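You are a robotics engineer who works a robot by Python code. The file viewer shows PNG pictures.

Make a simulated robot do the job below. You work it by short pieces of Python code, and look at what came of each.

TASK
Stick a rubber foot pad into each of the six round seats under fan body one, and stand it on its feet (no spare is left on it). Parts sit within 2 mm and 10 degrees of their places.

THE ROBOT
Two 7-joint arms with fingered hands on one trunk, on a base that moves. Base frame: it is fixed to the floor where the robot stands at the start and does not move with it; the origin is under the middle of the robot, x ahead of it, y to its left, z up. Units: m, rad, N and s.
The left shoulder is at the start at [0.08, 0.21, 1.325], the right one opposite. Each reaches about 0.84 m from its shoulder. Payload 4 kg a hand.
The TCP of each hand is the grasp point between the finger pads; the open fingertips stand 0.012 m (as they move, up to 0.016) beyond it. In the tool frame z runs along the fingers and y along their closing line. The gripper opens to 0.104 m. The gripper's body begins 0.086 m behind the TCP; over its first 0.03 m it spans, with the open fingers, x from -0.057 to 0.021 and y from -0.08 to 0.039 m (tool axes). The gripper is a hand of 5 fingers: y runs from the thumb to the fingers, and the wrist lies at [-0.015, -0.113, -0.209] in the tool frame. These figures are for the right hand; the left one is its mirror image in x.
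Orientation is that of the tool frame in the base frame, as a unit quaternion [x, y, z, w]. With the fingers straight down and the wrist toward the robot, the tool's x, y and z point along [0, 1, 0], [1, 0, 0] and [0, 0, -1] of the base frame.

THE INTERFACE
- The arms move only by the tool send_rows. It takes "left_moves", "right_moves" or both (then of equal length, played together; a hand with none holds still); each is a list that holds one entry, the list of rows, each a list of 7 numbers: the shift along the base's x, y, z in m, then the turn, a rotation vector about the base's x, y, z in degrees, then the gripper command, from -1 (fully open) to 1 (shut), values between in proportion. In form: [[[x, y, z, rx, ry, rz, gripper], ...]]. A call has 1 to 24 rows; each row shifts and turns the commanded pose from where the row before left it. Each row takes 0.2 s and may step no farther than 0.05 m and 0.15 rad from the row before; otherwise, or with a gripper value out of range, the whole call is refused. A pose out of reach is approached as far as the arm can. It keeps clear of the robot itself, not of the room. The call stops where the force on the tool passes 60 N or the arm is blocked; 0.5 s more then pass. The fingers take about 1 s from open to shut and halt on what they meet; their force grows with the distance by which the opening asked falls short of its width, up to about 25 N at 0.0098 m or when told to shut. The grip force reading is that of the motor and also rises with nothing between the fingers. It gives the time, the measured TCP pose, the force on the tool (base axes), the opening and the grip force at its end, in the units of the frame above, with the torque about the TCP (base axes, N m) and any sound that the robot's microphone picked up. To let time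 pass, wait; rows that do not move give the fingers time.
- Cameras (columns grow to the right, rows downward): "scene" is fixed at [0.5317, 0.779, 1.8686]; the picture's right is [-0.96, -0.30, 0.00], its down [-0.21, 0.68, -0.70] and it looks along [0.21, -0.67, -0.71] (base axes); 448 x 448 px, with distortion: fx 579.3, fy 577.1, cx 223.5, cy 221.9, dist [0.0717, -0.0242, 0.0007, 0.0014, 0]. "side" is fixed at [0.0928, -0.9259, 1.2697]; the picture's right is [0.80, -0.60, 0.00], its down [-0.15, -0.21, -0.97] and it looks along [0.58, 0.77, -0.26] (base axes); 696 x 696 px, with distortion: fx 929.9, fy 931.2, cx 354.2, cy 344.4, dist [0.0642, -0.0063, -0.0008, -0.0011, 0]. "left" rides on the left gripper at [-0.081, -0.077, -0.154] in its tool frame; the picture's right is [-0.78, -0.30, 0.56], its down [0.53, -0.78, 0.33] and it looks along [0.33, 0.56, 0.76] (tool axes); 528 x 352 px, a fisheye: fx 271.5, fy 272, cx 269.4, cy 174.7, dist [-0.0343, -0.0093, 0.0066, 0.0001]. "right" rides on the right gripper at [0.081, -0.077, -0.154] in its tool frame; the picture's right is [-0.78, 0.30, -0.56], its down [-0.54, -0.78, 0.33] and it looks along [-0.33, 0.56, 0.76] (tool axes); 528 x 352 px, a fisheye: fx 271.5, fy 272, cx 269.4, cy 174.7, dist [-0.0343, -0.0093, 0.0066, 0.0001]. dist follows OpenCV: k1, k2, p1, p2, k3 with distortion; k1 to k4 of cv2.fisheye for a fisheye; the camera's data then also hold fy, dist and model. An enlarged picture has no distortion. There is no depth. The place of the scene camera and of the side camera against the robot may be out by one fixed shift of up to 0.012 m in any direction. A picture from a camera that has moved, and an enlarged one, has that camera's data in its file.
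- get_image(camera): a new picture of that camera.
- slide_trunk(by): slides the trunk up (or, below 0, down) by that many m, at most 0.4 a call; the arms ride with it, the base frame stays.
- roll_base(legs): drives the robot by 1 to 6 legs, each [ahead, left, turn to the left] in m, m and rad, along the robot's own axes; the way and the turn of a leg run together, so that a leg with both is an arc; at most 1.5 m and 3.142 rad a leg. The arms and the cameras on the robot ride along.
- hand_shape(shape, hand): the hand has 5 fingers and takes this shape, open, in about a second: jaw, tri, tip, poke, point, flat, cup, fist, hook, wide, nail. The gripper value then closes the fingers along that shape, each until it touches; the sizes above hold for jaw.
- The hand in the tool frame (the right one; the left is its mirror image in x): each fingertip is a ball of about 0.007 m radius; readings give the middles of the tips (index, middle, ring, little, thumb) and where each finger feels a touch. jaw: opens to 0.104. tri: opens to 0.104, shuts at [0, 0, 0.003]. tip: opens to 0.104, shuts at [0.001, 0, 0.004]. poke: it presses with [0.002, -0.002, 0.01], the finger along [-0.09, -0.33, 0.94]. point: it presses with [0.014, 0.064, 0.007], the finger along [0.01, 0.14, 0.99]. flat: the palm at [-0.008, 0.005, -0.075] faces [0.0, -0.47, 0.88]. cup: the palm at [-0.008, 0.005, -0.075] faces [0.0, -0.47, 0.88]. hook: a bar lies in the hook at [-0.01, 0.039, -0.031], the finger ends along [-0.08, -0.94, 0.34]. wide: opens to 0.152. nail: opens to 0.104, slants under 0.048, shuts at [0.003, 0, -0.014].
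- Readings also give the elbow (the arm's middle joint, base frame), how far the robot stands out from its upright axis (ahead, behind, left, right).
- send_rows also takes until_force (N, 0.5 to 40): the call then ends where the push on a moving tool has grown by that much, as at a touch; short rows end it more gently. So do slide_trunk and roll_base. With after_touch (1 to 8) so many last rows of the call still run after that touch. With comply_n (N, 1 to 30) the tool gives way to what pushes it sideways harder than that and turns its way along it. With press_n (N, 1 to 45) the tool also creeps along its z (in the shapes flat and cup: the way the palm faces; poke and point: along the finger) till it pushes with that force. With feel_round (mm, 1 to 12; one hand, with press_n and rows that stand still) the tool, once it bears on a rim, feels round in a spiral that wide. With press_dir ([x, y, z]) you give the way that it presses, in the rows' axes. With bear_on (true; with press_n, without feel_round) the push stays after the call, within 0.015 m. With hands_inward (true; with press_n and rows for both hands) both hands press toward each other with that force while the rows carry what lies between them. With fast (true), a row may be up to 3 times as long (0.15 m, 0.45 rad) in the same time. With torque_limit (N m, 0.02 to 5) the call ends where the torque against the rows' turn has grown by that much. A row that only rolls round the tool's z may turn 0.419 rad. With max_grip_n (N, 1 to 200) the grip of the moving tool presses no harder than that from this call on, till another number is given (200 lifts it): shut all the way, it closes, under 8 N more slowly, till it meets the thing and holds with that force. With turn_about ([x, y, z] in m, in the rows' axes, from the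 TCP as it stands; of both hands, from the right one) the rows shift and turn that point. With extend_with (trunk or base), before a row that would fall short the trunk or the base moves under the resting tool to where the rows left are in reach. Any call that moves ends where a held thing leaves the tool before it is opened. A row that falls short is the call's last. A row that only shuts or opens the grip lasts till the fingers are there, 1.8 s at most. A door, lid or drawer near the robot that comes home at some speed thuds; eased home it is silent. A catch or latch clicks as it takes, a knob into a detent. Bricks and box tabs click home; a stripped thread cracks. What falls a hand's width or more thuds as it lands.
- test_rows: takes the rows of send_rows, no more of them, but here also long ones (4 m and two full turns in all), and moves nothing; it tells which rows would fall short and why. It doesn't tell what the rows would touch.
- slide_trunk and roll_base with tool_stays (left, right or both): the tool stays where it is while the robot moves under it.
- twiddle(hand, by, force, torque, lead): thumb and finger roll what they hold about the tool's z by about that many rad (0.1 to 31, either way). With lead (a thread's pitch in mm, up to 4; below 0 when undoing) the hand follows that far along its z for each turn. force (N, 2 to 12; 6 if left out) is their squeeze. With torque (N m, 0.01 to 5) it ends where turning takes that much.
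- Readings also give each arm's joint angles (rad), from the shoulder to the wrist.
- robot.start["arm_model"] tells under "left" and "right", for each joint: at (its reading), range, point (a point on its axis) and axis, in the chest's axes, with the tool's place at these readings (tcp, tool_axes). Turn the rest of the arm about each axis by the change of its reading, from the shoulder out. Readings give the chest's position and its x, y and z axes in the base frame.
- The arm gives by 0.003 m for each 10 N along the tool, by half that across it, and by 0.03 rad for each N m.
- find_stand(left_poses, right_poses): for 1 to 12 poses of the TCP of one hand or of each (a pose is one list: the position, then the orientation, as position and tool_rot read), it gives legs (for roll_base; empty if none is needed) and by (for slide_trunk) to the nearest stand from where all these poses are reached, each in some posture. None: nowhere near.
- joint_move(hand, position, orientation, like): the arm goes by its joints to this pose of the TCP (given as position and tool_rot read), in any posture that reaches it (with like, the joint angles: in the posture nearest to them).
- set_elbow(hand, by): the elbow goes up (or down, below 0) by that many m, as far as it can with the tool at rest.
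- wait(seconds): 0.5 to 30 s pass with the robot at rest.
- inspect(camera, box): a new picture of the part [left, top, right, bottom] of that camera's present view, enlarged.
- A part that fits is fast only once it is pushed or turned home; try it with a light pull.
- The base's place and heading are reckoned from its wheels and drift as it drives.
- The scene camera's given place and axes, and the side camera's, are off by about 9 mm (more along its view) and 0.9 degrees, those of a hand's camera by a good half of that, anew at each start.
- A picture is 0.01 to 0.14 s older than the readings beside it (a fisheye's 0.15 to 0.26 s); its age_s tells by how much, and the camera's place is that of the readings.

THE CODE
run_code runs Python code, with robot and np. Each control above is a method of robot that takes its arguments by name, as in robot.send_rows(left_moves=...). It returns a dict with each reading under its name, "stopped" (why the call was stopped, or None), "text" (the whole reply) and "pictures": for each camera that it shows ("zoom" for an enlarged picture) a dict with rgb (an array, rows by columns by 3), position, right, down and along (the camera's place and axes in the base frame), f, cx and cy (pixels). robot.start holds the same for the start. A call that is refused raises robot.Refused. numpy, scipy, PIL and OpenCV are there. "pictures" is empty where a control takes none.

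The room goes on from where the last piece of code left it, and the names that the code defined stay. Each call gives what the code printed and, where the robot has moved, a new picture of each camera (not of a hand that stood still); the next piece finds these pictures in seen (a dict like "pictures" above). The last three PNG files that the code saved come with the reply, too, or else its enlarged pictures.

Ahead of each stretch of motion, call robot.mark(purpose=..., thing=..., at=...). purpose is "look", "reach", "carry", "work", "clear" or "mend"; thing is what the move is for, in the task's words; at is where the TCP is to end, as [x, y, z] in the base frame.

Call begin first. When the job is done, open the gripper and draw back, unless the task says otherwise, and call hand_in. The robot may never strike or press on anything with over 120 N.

Request:
begin()

```text
The code runs in /workdir/runs/start0.
clock: 0.0
left_position: [0.5256, 0.1706, 1.0954]
left_tool_rot: [0.708, 0.707, 0.0, -0.001]
left_wrist_force: [0.2, -0.2, -0.5]
left_ft_torque: [-0.03, 0.0, 0.0]
left_opening: 0.1037
left_grip_force: 0.0
left_shape: jaw
left_fingertips: [[-0.0064, 0.058, 0.0027], [0.0112, 0.059, 0.003], [0.0283, 0.0602, 0.0001], [0.0434, 0.0558, -0.0184], [0.0002, -0.0587, 0.0023]]
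left_joint angles: [-0.061, 0.593, -0.014, 1.845, -0.038, -1.792, 0.056]
left_elbow: [0.2311, 0.2013, 1.065]
right_position: [0.4612, -0.1786, 1.1193]
right_tool_rot: [0.707, 0.708, -0.001, -0.001]
right_wrist_force: [0.1, 0.2, -0.3]
right_ft_torque: [0.01, -0.01, -0.02]
right_opening: 0.1036
right_grip_force: 0.1
right_shape: jaw
right_fingertips: [[0.0067, 0.0575, 0.0028], [-0.0109, 0.0589, 0.0039], [-0.0282, 0.0587, 0.0009], [-0.0422, 0.0569, -0.0195], [0.0001, -0.059, 0.002]]
right_joint angles: [0.162, 0.557, -0.26, 2.1, 0.079, -1.991, 0.162]
right_elbow: [0.2175, -0.2359, 1.0564]
trunk travel left (down, up): [-0.7, 0.14]
robot x, y, heading: [0.0007, 0.0016, -0.001]
stands out: [0.602, 0.27, 0.278, 0.289]
chest position: [0.0031, 0.001, 1.325]
chest axes: [[1.0, 0.0, -0.0025], [0.0, 1.0, 0.0001], [0.0025, -0.0001, 1.0]]
at 0 s; pictures: scene, right, left, side
```

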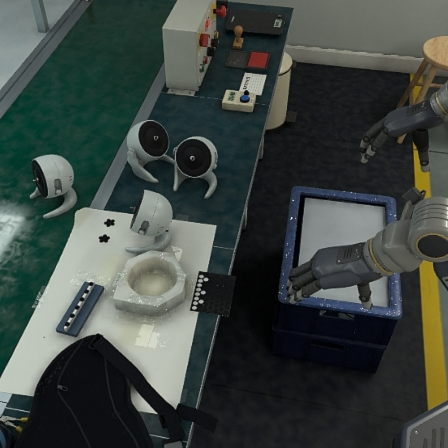

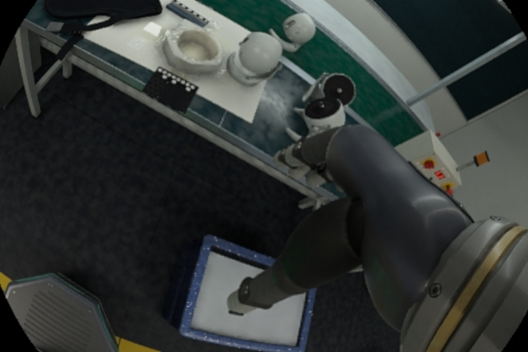

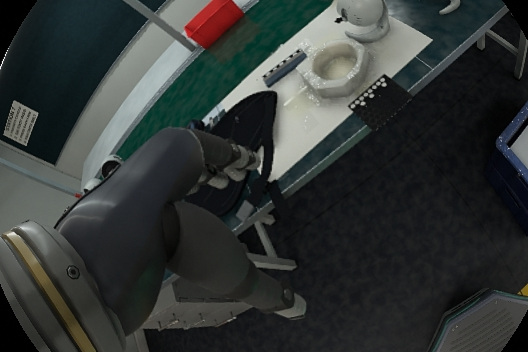

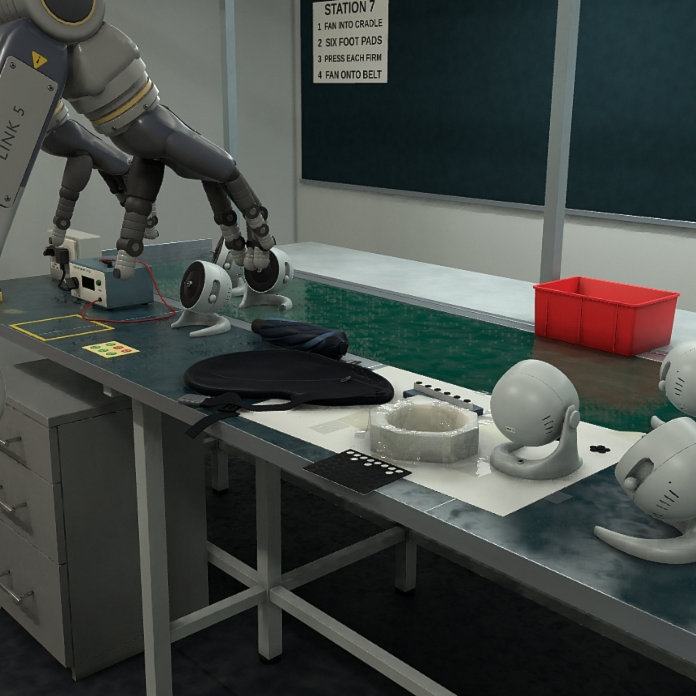

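```python
import numpy as np, cv2
from PIL import Image
print(robot.start.keys())
for k,v in robot.start['pictures'].items():
    print(k,{a:(b if a!='rgb' else b.shape) for a,b in v.items()})
print(robot.start['arm_model'])
def save(p,name,scale=1):
    im=Image.fromarray(p['rgb'])
    if scale!=1: im=im.resize((int(im.width*scale),int(im.height*scale)),Image.LANCZOS)
    im.save(name)
r=robot.inspect(camera='side',box=[290,340,620,540]); z1=r['pictures']['zoom']; save(z1,'a.png')
print({a:(b if a!='rgb' else b.shape) for a,b in z1.items()})
r=robot.inspect(camera='scene',box=[50,180,250,360]); z2=r['pictures']['zoom']; save(z2,'b.png')
print({a:(b if a!='rgb' else b.shape) for a,b in z2.items()})
r=robot.inspect(camera='side',box=[300,0,400,100]); z3=r['pictures']['zoom']; save(z3,'c.png')
```

```text
dict_keys(['stopped', 'text', 'clock', 'left_position', 'left_tool_rot', 'left_wrist_force', 'left_ft_torque', 'left_opening', 'left_grip_force', 'left_shape', 'left_fingertips', 'left_joint angles', 'left_elbow', 'right_position', 'right_tool_rot', 'right_wrist_force', 'right_ft_torque', 'right_opening', 'right_grip_force', 'right_shape', 'right_fingertips', 'right_joint angles', 'right_elbow', 'trunk travel left (down, up)', 'robot x, y, heading', 'stands out', 'chest position', 'chest axes', 'pictures', 'arm_model'])
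scene {'position': array([0.5317, 0.779 , 1.8686]), 'right': array([-0.9554, -0.2954,  0.    ]), 'down': array([-0.211 ,  0.6825, -0.6998]), 'along': array([ 0.2067, -0.6686, -0.7144]), 'f': 579.3, 'cx': 223.5, 'cy': 221.9, 'fy': 577.1, 'dist': array([ 0.0717, -0.0242,  0.0007,  0.0014,  0.    ]), 'model': 'radial', 'age_s': 0.12, 'rgb': (448, 448, 3)}
right {'position': array([ 0.3833, -0.0984,  1.2742]), 'right': array([ 0.2973, -0.7756,  0.5568]), 'down': array([-0.7771, -0.5354, -0.3308]), 'along': array([ 0.5547, -0.3344, -0.7619]), 'f': 271.5, 'cx': 269.4, 'cy': 174.7, 'fy': 272.0, 'dist': array([-0.0343, -0.0093,  0.0066,  0.0001]), 'model': 'fisheye', 'age_s': 0.188, 'rgb': (352, 528, 3)}
left {'position': array([0.4494, 0.0895, 1.2495]), 'right': array([-0.2973, -0.7751, -0.5574]), 'down': array([-0.7771,  0.5356, -0.3305]), 'along': array([ 0.5547,  0.335 , -0.7616]), 'f': 271.5, 'cx': 269.4, 'cy': 174.7, 'fy': 272.0, 'dist': array([-0.0343, -0.0093,  0.0066,  0.0001]), 'model': 'fisheye', 'age_s': 0.237, 'rgb': (352, 528, 3)}
side {'position': array([ 0.0928, -0.9259,  1.2697]), 'right': array([ 0.8014, -0.5982,  0.    ]), 'down': array([-0.1544, -0.2069, -0.9661]), 'along': array([ 0.5779,  0.7742, -0.2582]), 'f': 929.9, 'cx': 354.2, 'cy': 344.4, 'fy': 931.2, 'dist': array([ 0.0642, -0.0063, -0.0008, -0.0011,  0.    ]), 'model': 'radial', 'age_s': 0.123, 'rgb': (696, 696, 3)}
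{'left': {'at': [-0.06126, 0.59341, -0.01466, 1.84394, -0.03857, -1.79158, 0.05498], 'range': [[-1.8675, 1.8675], [-1.15192, 2.16421], [-2.56563, 2.56563], [0.03491, 2.56563], [-2.86234, 2.86234], [-2.00713, 2.00713], [-3.00197, 3.00197]], 'point': [[0.0765, 0.2101, 0.0703], [0.0767, 0.2101, 0.0003], [0.1271, 0.207, -0.0742], [0.2283, 0.2011, -0.2592], [0.2748, 0.197, -0.173], [0.406, 0.186, -0.0172], [0.4483, 0.186, -0.0729]], 'axis': [[-0.0025, 0.0001, 1.0], [-0.0612, -0.9981, -0.0001], [-0.5603, 0.0343, 0.8276], [-0.0733, -0.9973, -0.0083], [-0.6433, 0.0537, -0.7637], [-0.0439, -0.9985, -0.0332], [-0.6049, 0.0001, 0.7963]], 'slides': [False, False, False, False, False, False, False], 'tcp': [0.5203, 0.171, -0.226], 'tool_axes': [[0.0001, 1.0, 0.0], [1.0, -0.0001, 0.0038], [0.0038, 0.0, -1.0]]}, 'right': {'at': [0.16214, 0.55589, -0.25953, 2.09911, 0.07924, -1.99072, 0.16179], 'range': [[-1.8675, 1.8675], [-1.15192, 2.16421], [-2.56563, 2.56563], [0.03491, 2.56563], [-2.86234, 2.86234], [-2.00713, 2.00713], [-3.00197, 3.00197]], 'point': [[0.0765, -0.2099, 0.0703], [0.0767, -0.2099, 0.0003], [0.1237, -0.2176, -0.076], [0.2166, -0.2379, -0.2644], [0.2442, -0.2235, -0.1714], [0.3402, -0.1934, 0.0061], [0.3826, -0.1934, -0.0497]], 'axis': [[0.0025, -0.0001, -1.0], [-0.1614, -0.9869, -0.0003], [0.5229, -0.0852, -0.8481], [0.0588, -0.989, 0.1357], [0.4709, 0.1474, 0.8698], [0.1284, -0.9869, 0.0977], [0.605, -0.0001, -0.7963]], 'slides': [False, False, False, False, False, False, False], 'tcp': [0.4545, -0.1784, -0.2027], 'tool_axes': [[-0.0002, 1.0, -0.0003], [1.0, 0.0002, 0.004], [0.004, -0.0003, -1.0]]}}
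{'position': array([ 0.0928, -0.9259,  1.2697]), 'right': array([ 0.8014, -0.5982,  0.    ]), 'down': array([-0.1544, -0.2069, -0.9661]), 'along': array([ 0.5779,  0.7742, -0.2582]), 'f': 1968.3, 'cx': 135.7, 'cy': 146.4, 'age_s': 0.123, 'rgb': (696, 696, 3)}
{'position': array([0.5317, 0.779 , 1.8686]), 'right': array([-0.9554, -0.2954,  0.    ]), 'down': array([-0.211 ,  0.6825, -0.6998]), 'along': array([ 0.2067, -0.6686, -0.7144]), 'f': 1303.8, 'cx': 388.4, 'cy': 116.0, 'age_s': 0.12, 'rgb': (448, 448, 3)}
at 0 s; pictures: a.png, b.png, c.png
```

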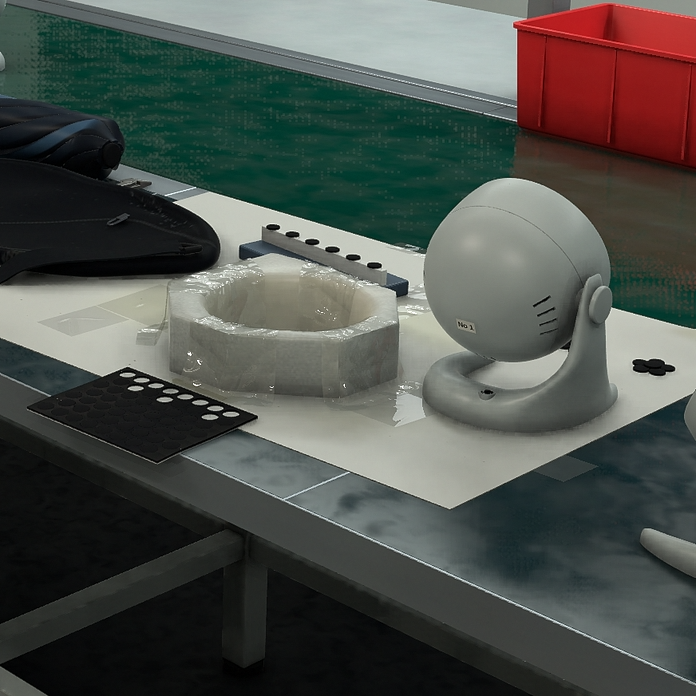

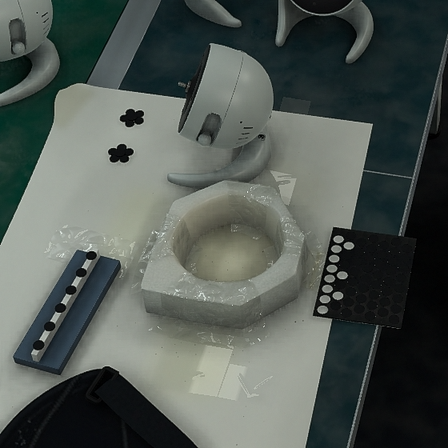

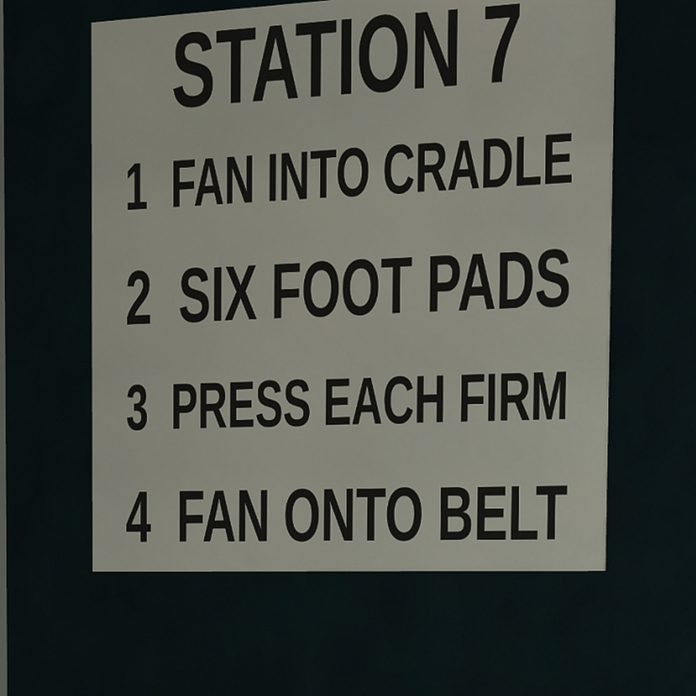

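```python
def zoom(cam,box,name=None):
    r=robot.inspect(camera=cam,box=[int(b) for b in box]); z=r['pictures']['zoom']
    if name: save(z,name, 2 if cam=='scene' else (1.5 if cam in('left','right') else 1.3))
    return z
zs_fan=zoom('side',[475,350,605,490],'a.png')
zc_fan=zoom('scene',[110,185,190,265],'b.png')
zc_rail=zoom('scene',[45,270,120,345],'c.png')
for z in (zs_fan,zc_fan,zc_rail): print(z['f'],z['cx'],z['cy'],z['rgb'].shape)
```

```text
4636.6 -575.7 -27.9 (696, 696, 3)
3233.2 633.5 206.7 (448, 448, 3)
3459.9 1061.4 -286.2 (448, 448, 3)
at 0 s; pictures: a.png, b.png, c.png
```

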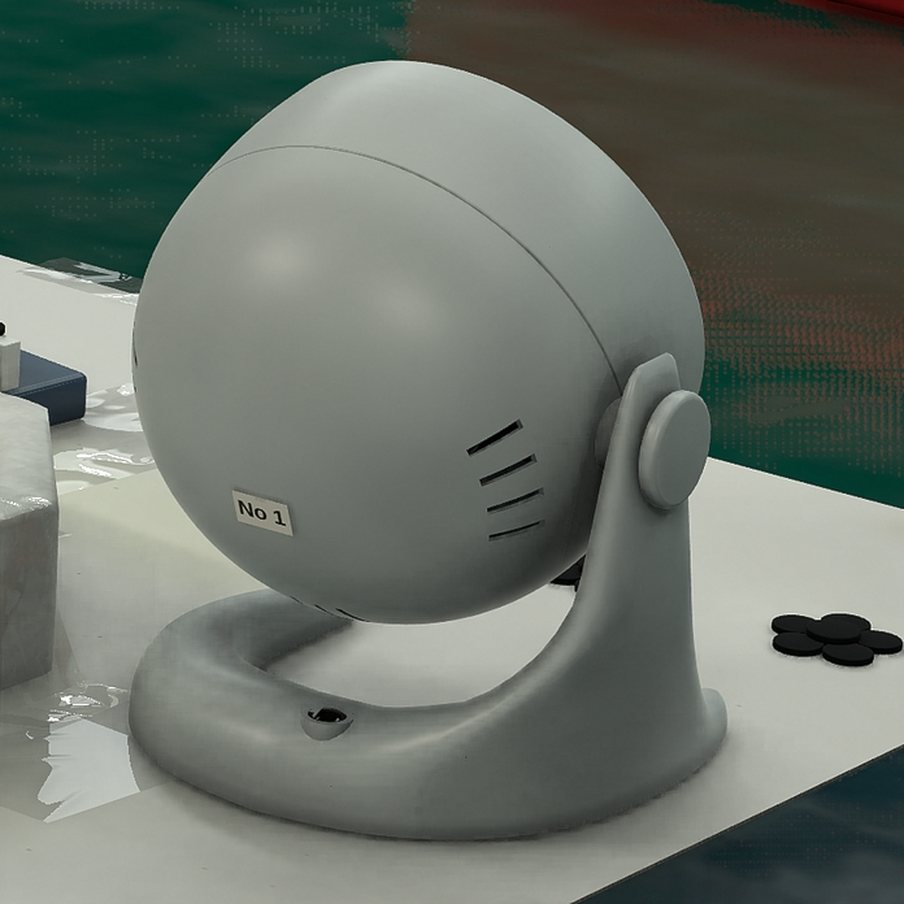

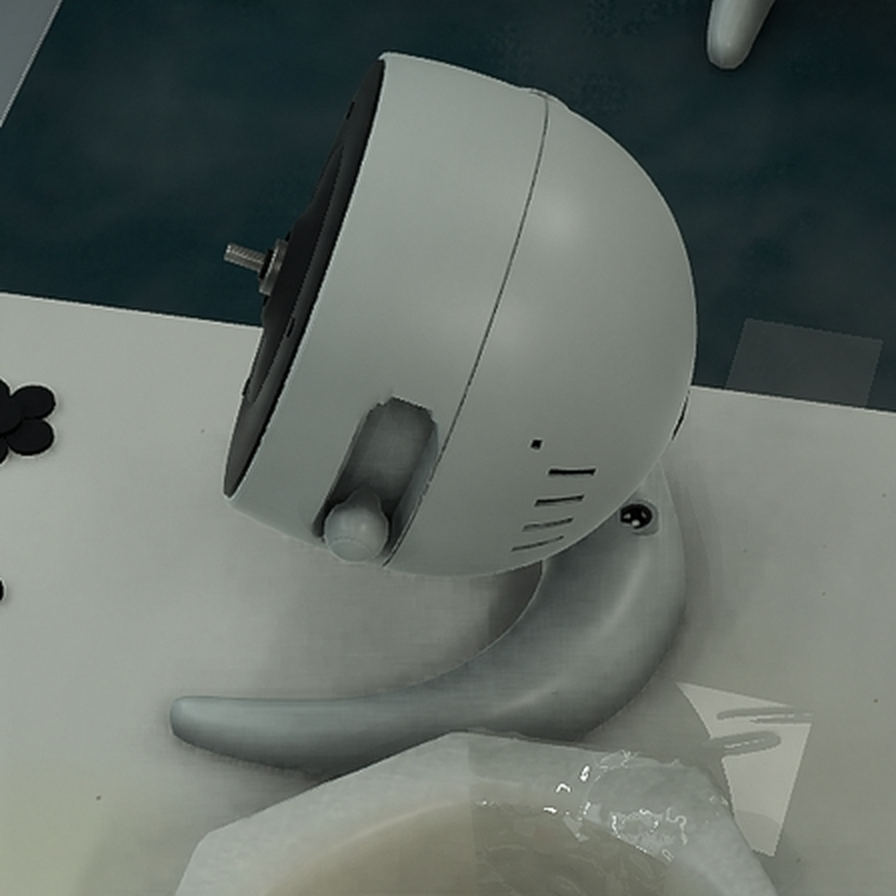

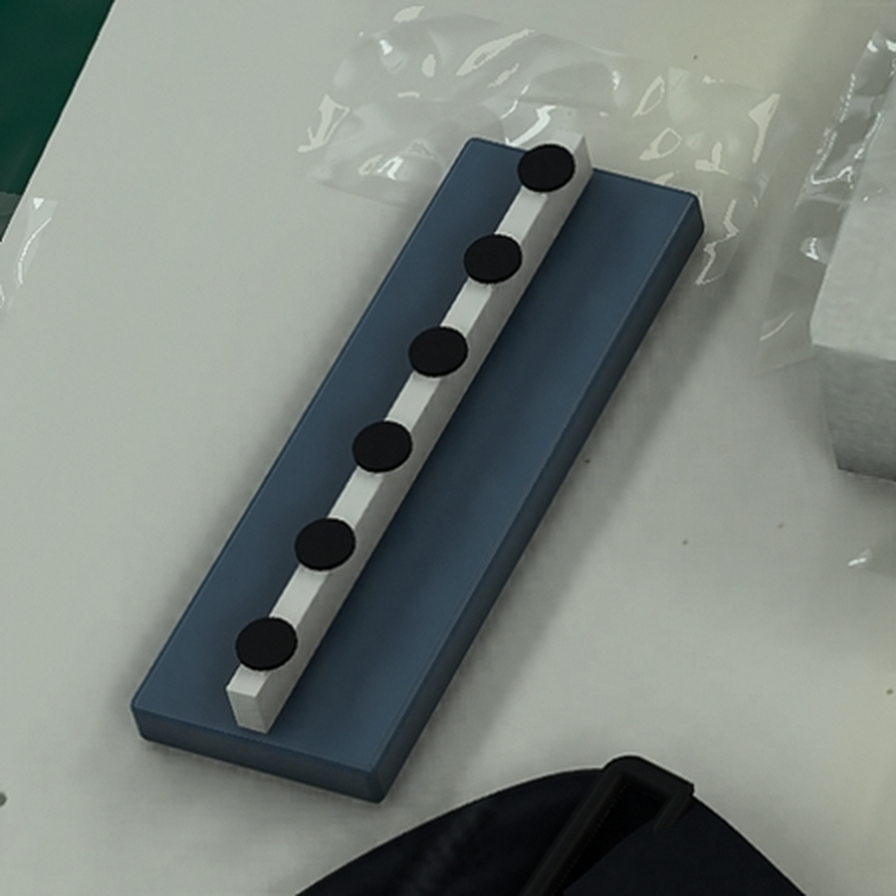

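```python
from scipy.spatial.transform import Rotation as Rot
from scipy.optimize import least_squares
def axes(p): return np.array([p['right'],p['down'],p['along']],float)
def ray(p,u,v):
    fx=p['f']; fy=p.get('fy',fx)
    K=np.array([[fx,0,p['cx']],[0,fy,p['cy']],[0,0,1.]])
    pt=np.array([[[u,v]]],float)
    if p.get('model')=='fisheye':
        x,y=cv2.fisheye.undistortPoints(pt,K,np.array(p['dist'],float))[0,0]
    elif p.get('model')=='radial':
        x,y=cv2.undistortPoints(pt,K,np.array(p['dist'],float))[0,0]
    else:
        x,y=(u-p['cx'])/fx,(v-p['cy'])/fy
    d=axes(p).T@np.array([x,y,1.]); return np.array(p['position'],float),d/np.linalg.norm(d)
def proj(p,X):
    X=np.atleast_2d(np.array(X,float)); c=(X-p['position'])@axes(p).T
    fx=p['f']; fy=p.get('fy',fx)
    K=np.array([[fx,0,p['cx']],[0,fy,p['cy']],[0,0,1.]])
    if p.get('model')=='fisheye':
        return cv2.fisheye.projectPoints(c[None],np.zeros(3),np.zeros(3),K,np.array(p['dist'],float))[0][0]
    if p.get('model')=='radial':
        return cv2.projectPoints(c,np.zeros(3),np.zeros(3),K,np.array(p['dist'],float))[0][:,0]
    return np.c_[c[:,0]/c[:,2]*fx+p['cx'],c[:,1]/c[:,2]*fy+p['cy']]
def onz(p,u,v,z):
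    o,d=ray(p,u,v); return o+d*(z-o[2])/d[2]
def tri(*obs):
    A=np.zeros((3,3));b=np.zeros(3);R=[ray(*o) for o in obs]
    for o,d in R:
        M=np.eye(3)-np.outer(d,d);A+=M;b+=M@o
    X=np.linalg.solve(A,b)
    return X,[float(np.linalg.norm(np.cross(X-o,d))) for o,d in R]
np.set_printoptions(precision=4,suppress=True)
zs_rail=zoom('side',[395,365,495,425],'a.png')
zs_cr=zoom('side',[360,375,490,475],'b.png')
zc_cr=zoom('scene',[105,243,195,333],'c.png')
for z in (zs_rail,zs_cr,zc_cr): print(z['f'],z['cx'],z['cy'],z['rgb'].shape)
```

```text
6480.8 -284.2 -4.3 (696, 696, 3)
4982.4 -31.2 -83.0 (696, 696, 3)
2881.7 588.8 -105.1 (448, 448, 3)
at 0 s; pictures: a.png, b.png, c.png
```

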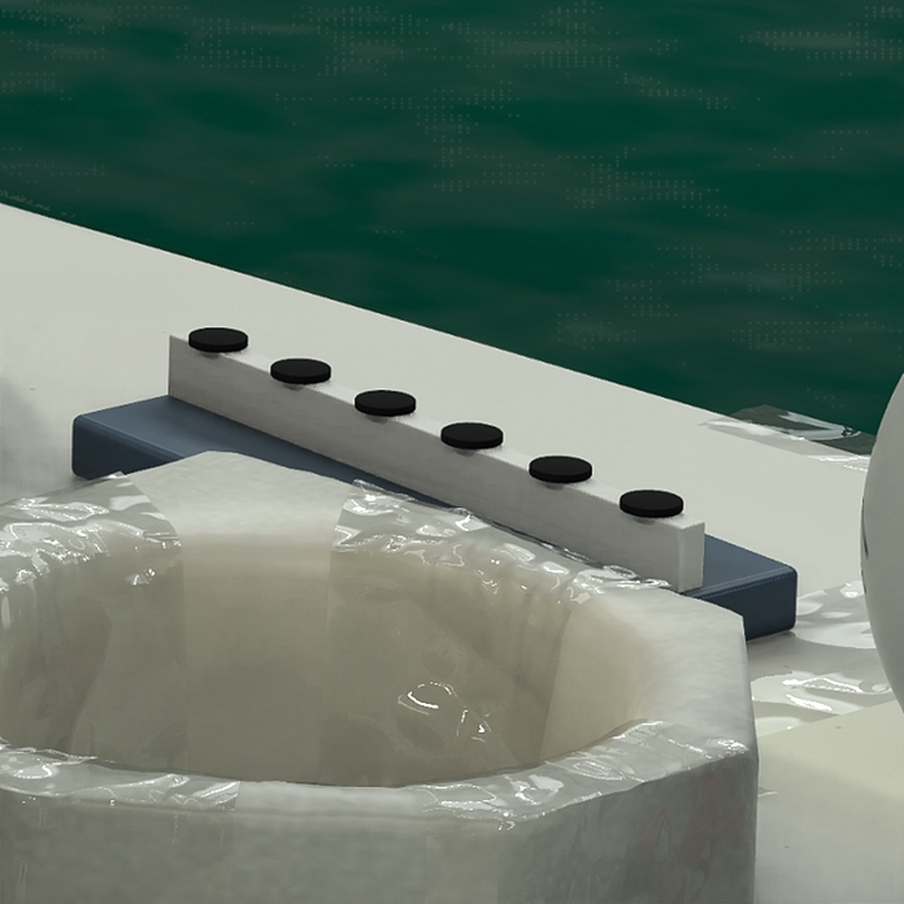

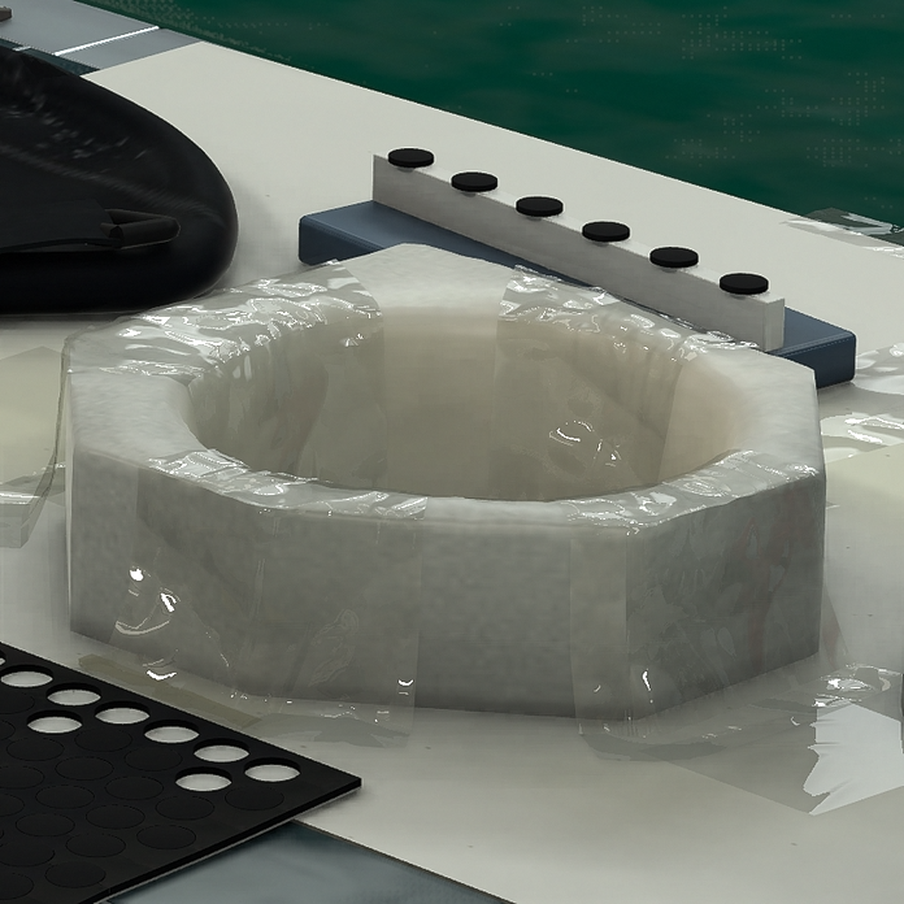

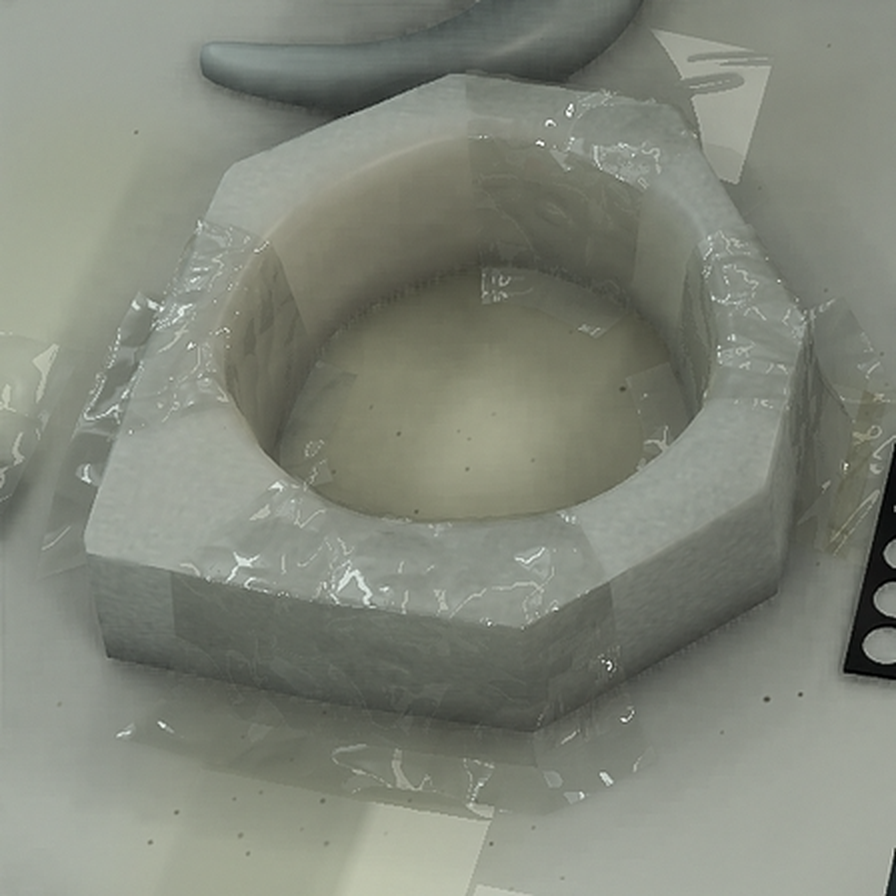

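```python
S=lambda u,v,s:((u+.5)/s-.5,(v+.5)/s-.5)
ps=[(651,501),(560,466),(472,433),(385,400),(300,368),(218,337)]
pc=[(546,166),(493,257),(438,350),(382,445),(325,542),(266,641)]
for a,b in zip(ps,pc):
    print(tri((zs_rail,*S(*a,1.3)),(zc_rail,*S(*b,2))))
print('paper corner',tri((z1,451,508),(z2,372,124)))
print('sheet corner',tri((z1,258,416),(z2,333,227)),tri((z1,158,462),(z2,416,238)),tri((z1,27,407),(z2,401,328)))
print('jack',tri((zs_fan,*S(327,715,1.3)),(zc_fan,*S(637,516,2))))
print('rail base corner',tri((zs_rail,*S(73,420,1.3)),(zc_rail,*S(380,775,2))))
zl=zoom('left',[250,0,420,140],'a.png')
zr=zoom('right',[140,0,320,120],'b.png')
zf=zoom('scene',[115,110,225,220],'c.png')
```

```text
(array([1.0649, 0.0754, 0.8124]), [0.004856270410667588, 0.004856270410667846])
(array([1.0648, 0.0984, 0.8126]), [0.004706850604851687, 0.0047068506048519665])
(array([1.0648, 0.1213, 0.8126]), [0.00461281866261171, 0.0046128186626117305])
(array([1.0647, 0.1442, 0.8128]), [0.004553373890992291, 0.004553373890992774])
(array([1.0645, 0.1671, 0.813 ]), [0.004512617048570089, 0.004512617048570363])
(array([1.0645, 0.19  , 0.8132]), [0.004468120149068307, 0.004468120149068432])
paper corner (array([ 0.8546, -0.2119,  0.7855]), [0.0052575617881684255, 0.005257561788168373])
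sheet corner (array([ 0.847 , -0.0511,  0.7892]), [0.0049703600478949546, 0.004970360047895202]) (array([ 0.7581, -0.0648,  0.7866]), [0.005427770408037086, 0.005427770408037109]) (array([0.7403, 0.0503, 0.7875]), [0.004736824114980273, 0.00473682411498003])
jack (array([ 0.961 , -0.1372,  0.8064]), [0.005231028364043959, 0.0052310283640443055])
rail base corner (array([1.039 , 0.2013, 0.7987]), [0.0037570842254618865, 0.003757084225461961])
at 0 s; pictures: a.png, b.png, c.png
```

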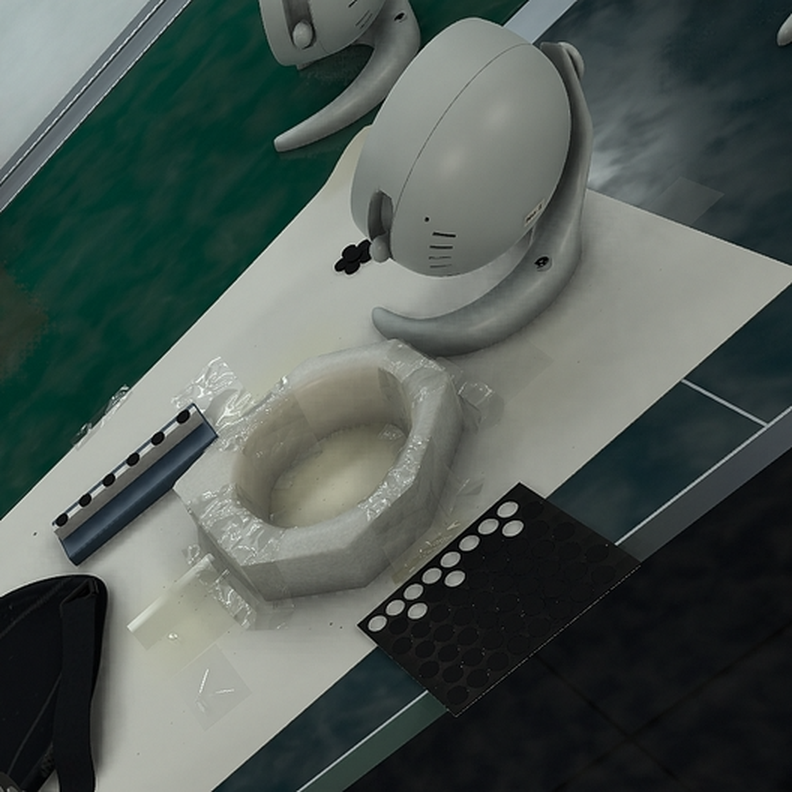

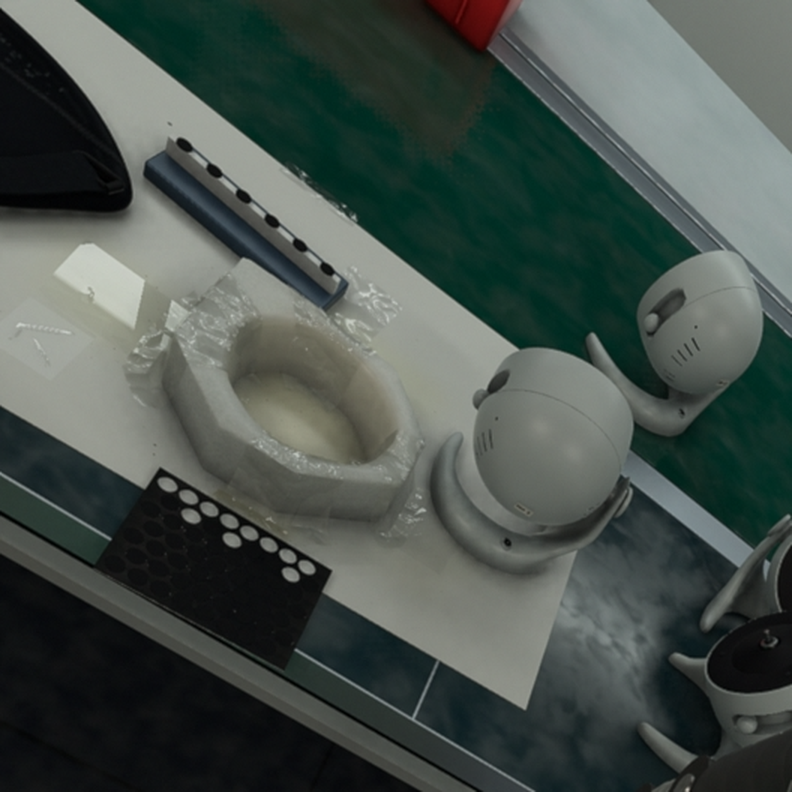

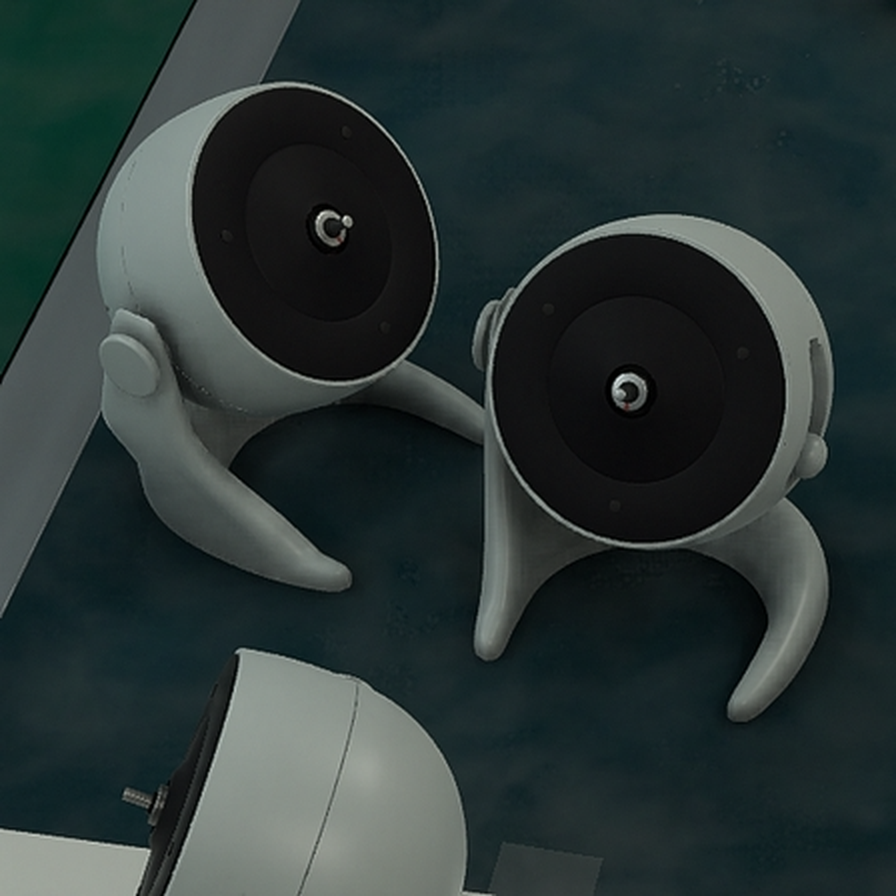

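```python
P0=robot.start['pictures']
def zoom_at(cam,X,half,name=None,p=None):
    p=p or robot.get_image(camera=cam)['pictures'][cam]
    u,v=proj(p,X)[0]
    H,W=p['rgb'].shape[:2]
    u=min(max(u,half),W-half); v=min(max(v,half),H-half)
    return zoom(cam,[round(u-half),round(v-half),round(u+half),round(v+half)],name)
zl_fan=zoom_at('left',[1.01,-0.14,0.85],44,'a.png')
zr_fan=zoom_at('right',[1.01,-0.14,0.85],44,'b.png')
zl_cr=zoom_at('left',[0.97,0.06,0.82],50,'c.png')
for z in (zl_fan,zr_fan,zl_cr): print({a:(b if a!='rgb' else b.shape) for a,b in z.items()})
```

```text
{'position': array([0.4494, 0.0895, 1.2495]), 'right': array([-0.2973, -0.7751, -0.5574]), 'down': array([-0.7771,  0.5356, -0.3305]), 'along': array([ 0.5547,  0.335 , -0.7616]), 'f': 976.7, 'cx': -167.7, 'cy': 855.5, 'age_s': 0.237, 'rgb': (528, 528, 3)}
{'position': array([ 0.3833, -0.0984,  1.2742]), 'right': array([ 0.2973, -0.7756,  0.5568]), 'down': array([-0.7771, -0.5354, -0.3308]), 'along': array([ 0.5547, -0.3344, -0.7619]), 'f': 1245.4, 'cx': 299.4, 'cy': 884.6, 'age_s': 0.188, 'rgb': (528, 528, 3)}
{'position': array([0.4494, 0.0895, 1.2495]), 'right': array([-0.2973, -0.7751, -0.5574]), 'down': array([-0.7771,  0.5356, -0.3305]), 'along': array([ 0.5547,  0.335 , -0.7616]), 'f': 1040.7, 'cx': 51.4, 'cy': 784.6, 'age_s': 0.237, 'rgb': (528, 528, 3)}
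at 0 s; pictures: a.png, b.png, c.png
```

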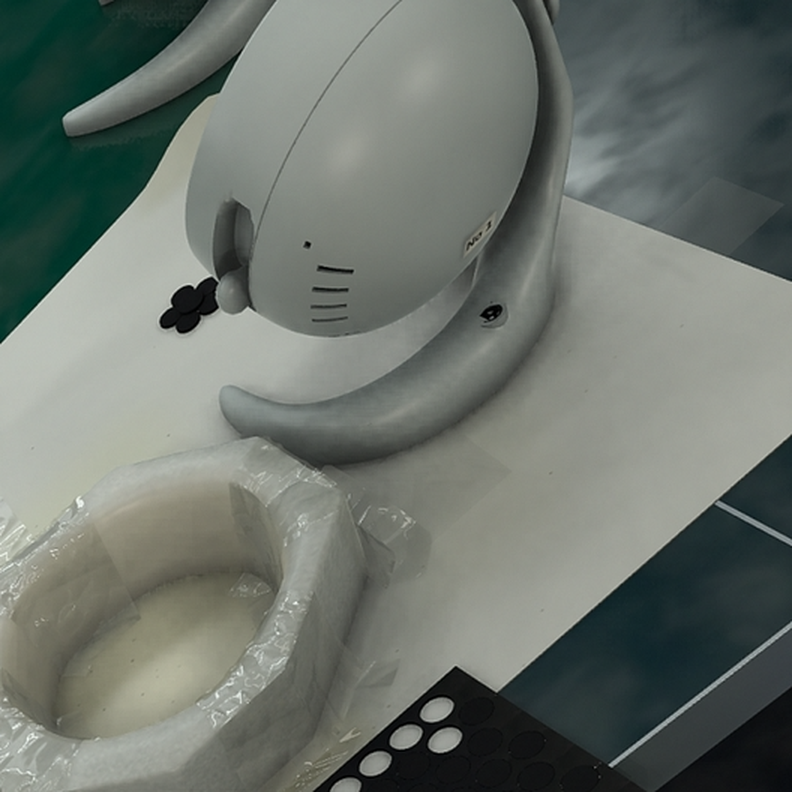

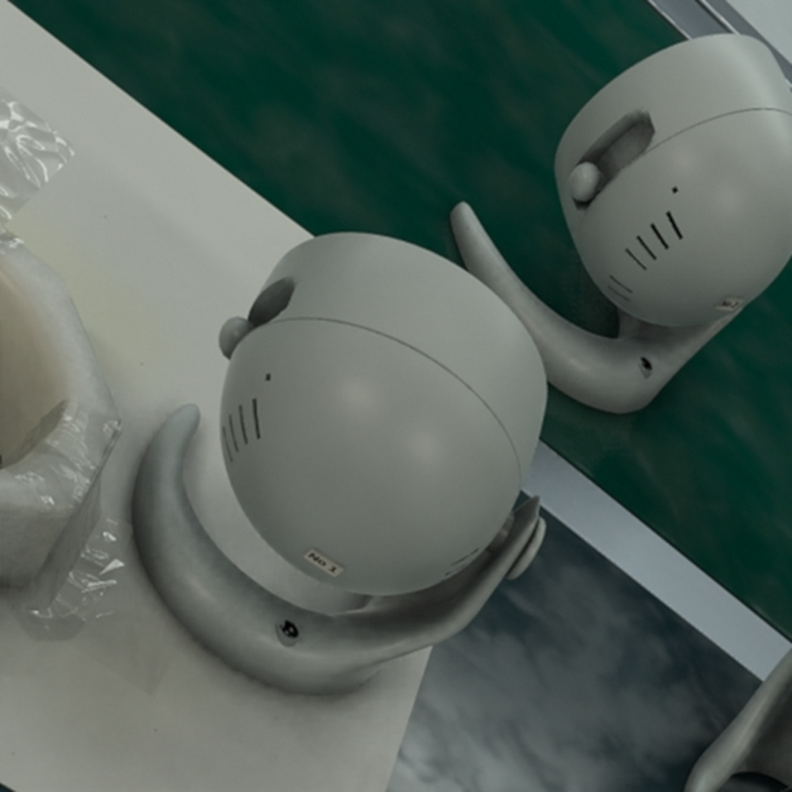

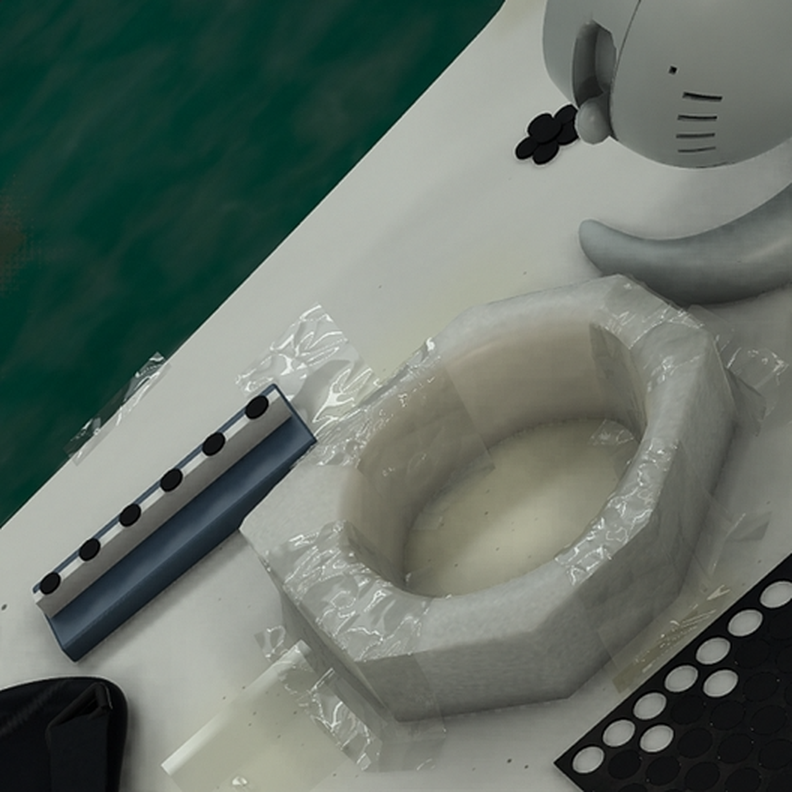

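```python
OBS={}
def add(name,cam,p,u,v,s=1,w=1): OBS.setdefault(name,[]).append((cam,p,*S(u,v,s),w))
pl=[(257,405),(213,443),(171,480),(130,514),(90,548),(51,582)]
pr=[(327,268),(299,244),(271,220),(242,195),(214,171),(184,145)]
for i in range(6):
    add(f'pad{i}','side',zs_rail,*ps[i],1.3);add(f'pad{i}','scene',zc_rail,*pc[i],2);add(f'pad{i}','left',zl_cr,*pl[i],1.5);add(f'pad{i}','right',zr,*pr[i],1.5)
add('paper','side',z1,451,508);add('paper','scene',z2,372,124);add('paper','right',zr,527,709,1.5)
for n,a,b,c,d in [('A',(258,416),(333,227),(520,483),(332,571)),('B',(158,462),(416,238),(641,566),(286,668)),('C',(27,407),(401,328),(457,716),(96,567)),('D',(128,367),(313,316),(358,625),(161,467))]:
    add(n,'side',z1,*a);add(n,'scene',z2,*b);add(n,'left',zl,*c,1.5);add(n,'right',zr,*d,1.5)
add('jack','side',zs_fan,327,715,1.3);add('jack','scene',zc_fan,637,516,2);add('jack','left',zl_fan,491,313,1.5);add('jack','right',zr_fan,289,629,1.5)
add('hole','scene',zc_fan,536,443,2);add('hole','left',zl_fan,307,244,1.5);add('hole','right',zr_fan,268,377,1.5)
add('label','side',zs_fan,262,512,1.3);add('label','left',zl_fan,480,235,1.5);add('label','right',zr_fan,322,562,1.5)
add('knob','scene',zc_fan,356,530,2);add('knob','left',zl_fan,232,293,1.5);add('knob','right',zr_fan,238,338,1.5)
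cams=['scene','side','left','right']
def corr(p,c):
    q=dict(p); A=axes(p); Rm=Rot.from_rotvec(c[3:]).as_matrix()
    q['position']=np.array(p['position'])+A.T@c[:3]
    B=(A.T@Rm).T; q['right'],q['down'],q['along']=B
    return q
names=list(OBS)
X0=np.array([tri(*[(o[1],o[2],o[3]) for o in OBS[n]])[0] for n in names])
def res(x):
    C=x[:24].reshape(4,6);X=x[24:].reshape(-1,3);r=[]
    for n,Xi in zip(names,X):
        for cam,p,u,v,w in OBS[n]:
            r+=list((proj(corr(p,C[cams.index(cam)]),Xi)[0]-[u,v])/1.0*w)
    for i in range(4):
        st,sr=((0.008,0.009) if i<2 else (0.003,0.005))
        r+=list(C[i,:3]/st)+list(C[i,3:]/sr)
    return np.array(r)
sol=least_squares(res,np.r_[np.zeros(24),X0.ravel()],x_scale=0.01)
CC=dict(zip(cams,sol.x[:24].reshape(4,6)));PT=dict(zip(names,sol.x[24:].reshape(-1,3)))
print(np.sqrt(np.mean(sol.fun[:-24]**2)))
for k,v in CC.items():print(k,v)
for k,v in PT.items():print(k,v)
```

```text
0.38190394118908483
scene [ 0.0015  0.003   0.0006 -0.0043  0.0066 -0.0035]
side [-0.0021  0.0062 -0.0033 -0.0015  0.0005 -0.0076]
left [ 0.0015 -0.0038  0.0001 -0.0021  0.0034 -0.0029]
right [-0.0027 -0.0008 -0.0026  0.0032 -0.0023  0.003 ]
pad0 [1.0579 0.0735 0.8037]
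pad1 [1.0579 0.0966 0.8038]
pad2 [1.058  0.1196 0.8037]
pad3 [1.0579 0.1426 0.8038]
pad4 [1.0578 0.1654 0.8039]
pad5 [1.0578 0.1883 0.8039]
paper [ 0.8466 -0.2153  0.778 ]
A [ 0.8394 -0.0537  0.7804]
B [ 0.7506 -0.0666  0.7773]
C [0.733  0.0475 0.7781]
D [0.8225 0.061  0.7805]
jack [ 0.9534 -0.1397  0.7984]
hole [ 0.9501 -0.085   0.8775]
label [ 0.9374 -0.1337  0.844 ]
knob [ 0.9868 -0.0687  0.8553]
at 0 s; pictures: none, as the robot has not moved
```

```python
def cc(cam,p): return corr(p,CC[cam])
def ortho(p,z,x0,x1,y0,y1,ppm=4000,grid=0.01):
    # picture: up = +x, left = +y
    xs=np.arange(x1,x0,-1/ppm); ys=np.arange(y1,y0,-1/ppm)
    Xg,Yg=np.meshgrid(xs,ys,indexing='ij')
    uv=proj(p,np.c_[Xg.ravel(),Yg.ravel(),np.full(Xg.size,z)]).reshape(*Xg.shape,2).astype(np.float32)
    im=cv2.remap(p['rgb'],uv[...,0],uv[...,1],cv2.INTER_CUBIC).copy()
    if grid:
        for x in np.arange(np.ceil(x0/grid)*grid,x1,grid):
            r=int(round((x1-x)*ppm)); 
            for y in np.arange(np.ceil(y0/grid)*grid,y1,grid):
                c=int(round((y1-y)*ppm)); cv2.circle(im,(c,r),1,(255,0,0),-1)
            if round(x/grid)%2==0: cv2.putText(im,f'{x:.2f}',(2,r+4),0,0.4,(255,255,0),1)
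        for y in np.arange(np.ceil(y0/grid)*grid,y1,grid):
            c=int(round((y1-y)*ppm))
            if round(y/grid)%2==0: cv2.putText(im,f'{y:.2f}',(c-15,12),0,0.4,(255,255,0),1)
    return im
# cradle corner
print(tri((cc('scene',zc_cr),*S(87,552,2)),(cc('left',zl_cr),*S(241,528,1.5)),(cc('side',zs_cr),*S(412,243,1.3))))
print(tri((cc('scene',zc_cr),*S(527,628,2)),(cc('left',zl_cr),*S(368,657,1.5))))
print(tri((cc('scene',zc_cr),*S(537,730,2)),(cc('left',zl_cr),*S(397,720,1.5))))
Image.fromarray(ortho(cc('scene',zc_cr),0.823,0.83,1.04,-0.08,0.13)).save('a.png')
Image.fromarray(ortho(cc('left',zl_cr),0.823,0.83,1.04,-0.08,0.13)).save('b.png')
Image.fromarray(ortho(cc('scene',zc_cr),0.777,0.83,1.04,-0.08,0.13)).save('c.png')
```

```text
(array([0.9857, 0.1053, 0.8174]), [0.0006381106112511502, 0.00029099680487143216, 0.0008457152032277298])
(array([0.8847, 0.0933, 0.8155]), [0.0010498313767381595, 0.0010498313767380455])
(array([0.8831, 0.0975, 0.7815]), [0.00036731249450434324, 0.0003673124945045322])
at 0 s; pictures: a.png, b.png, c.png
```

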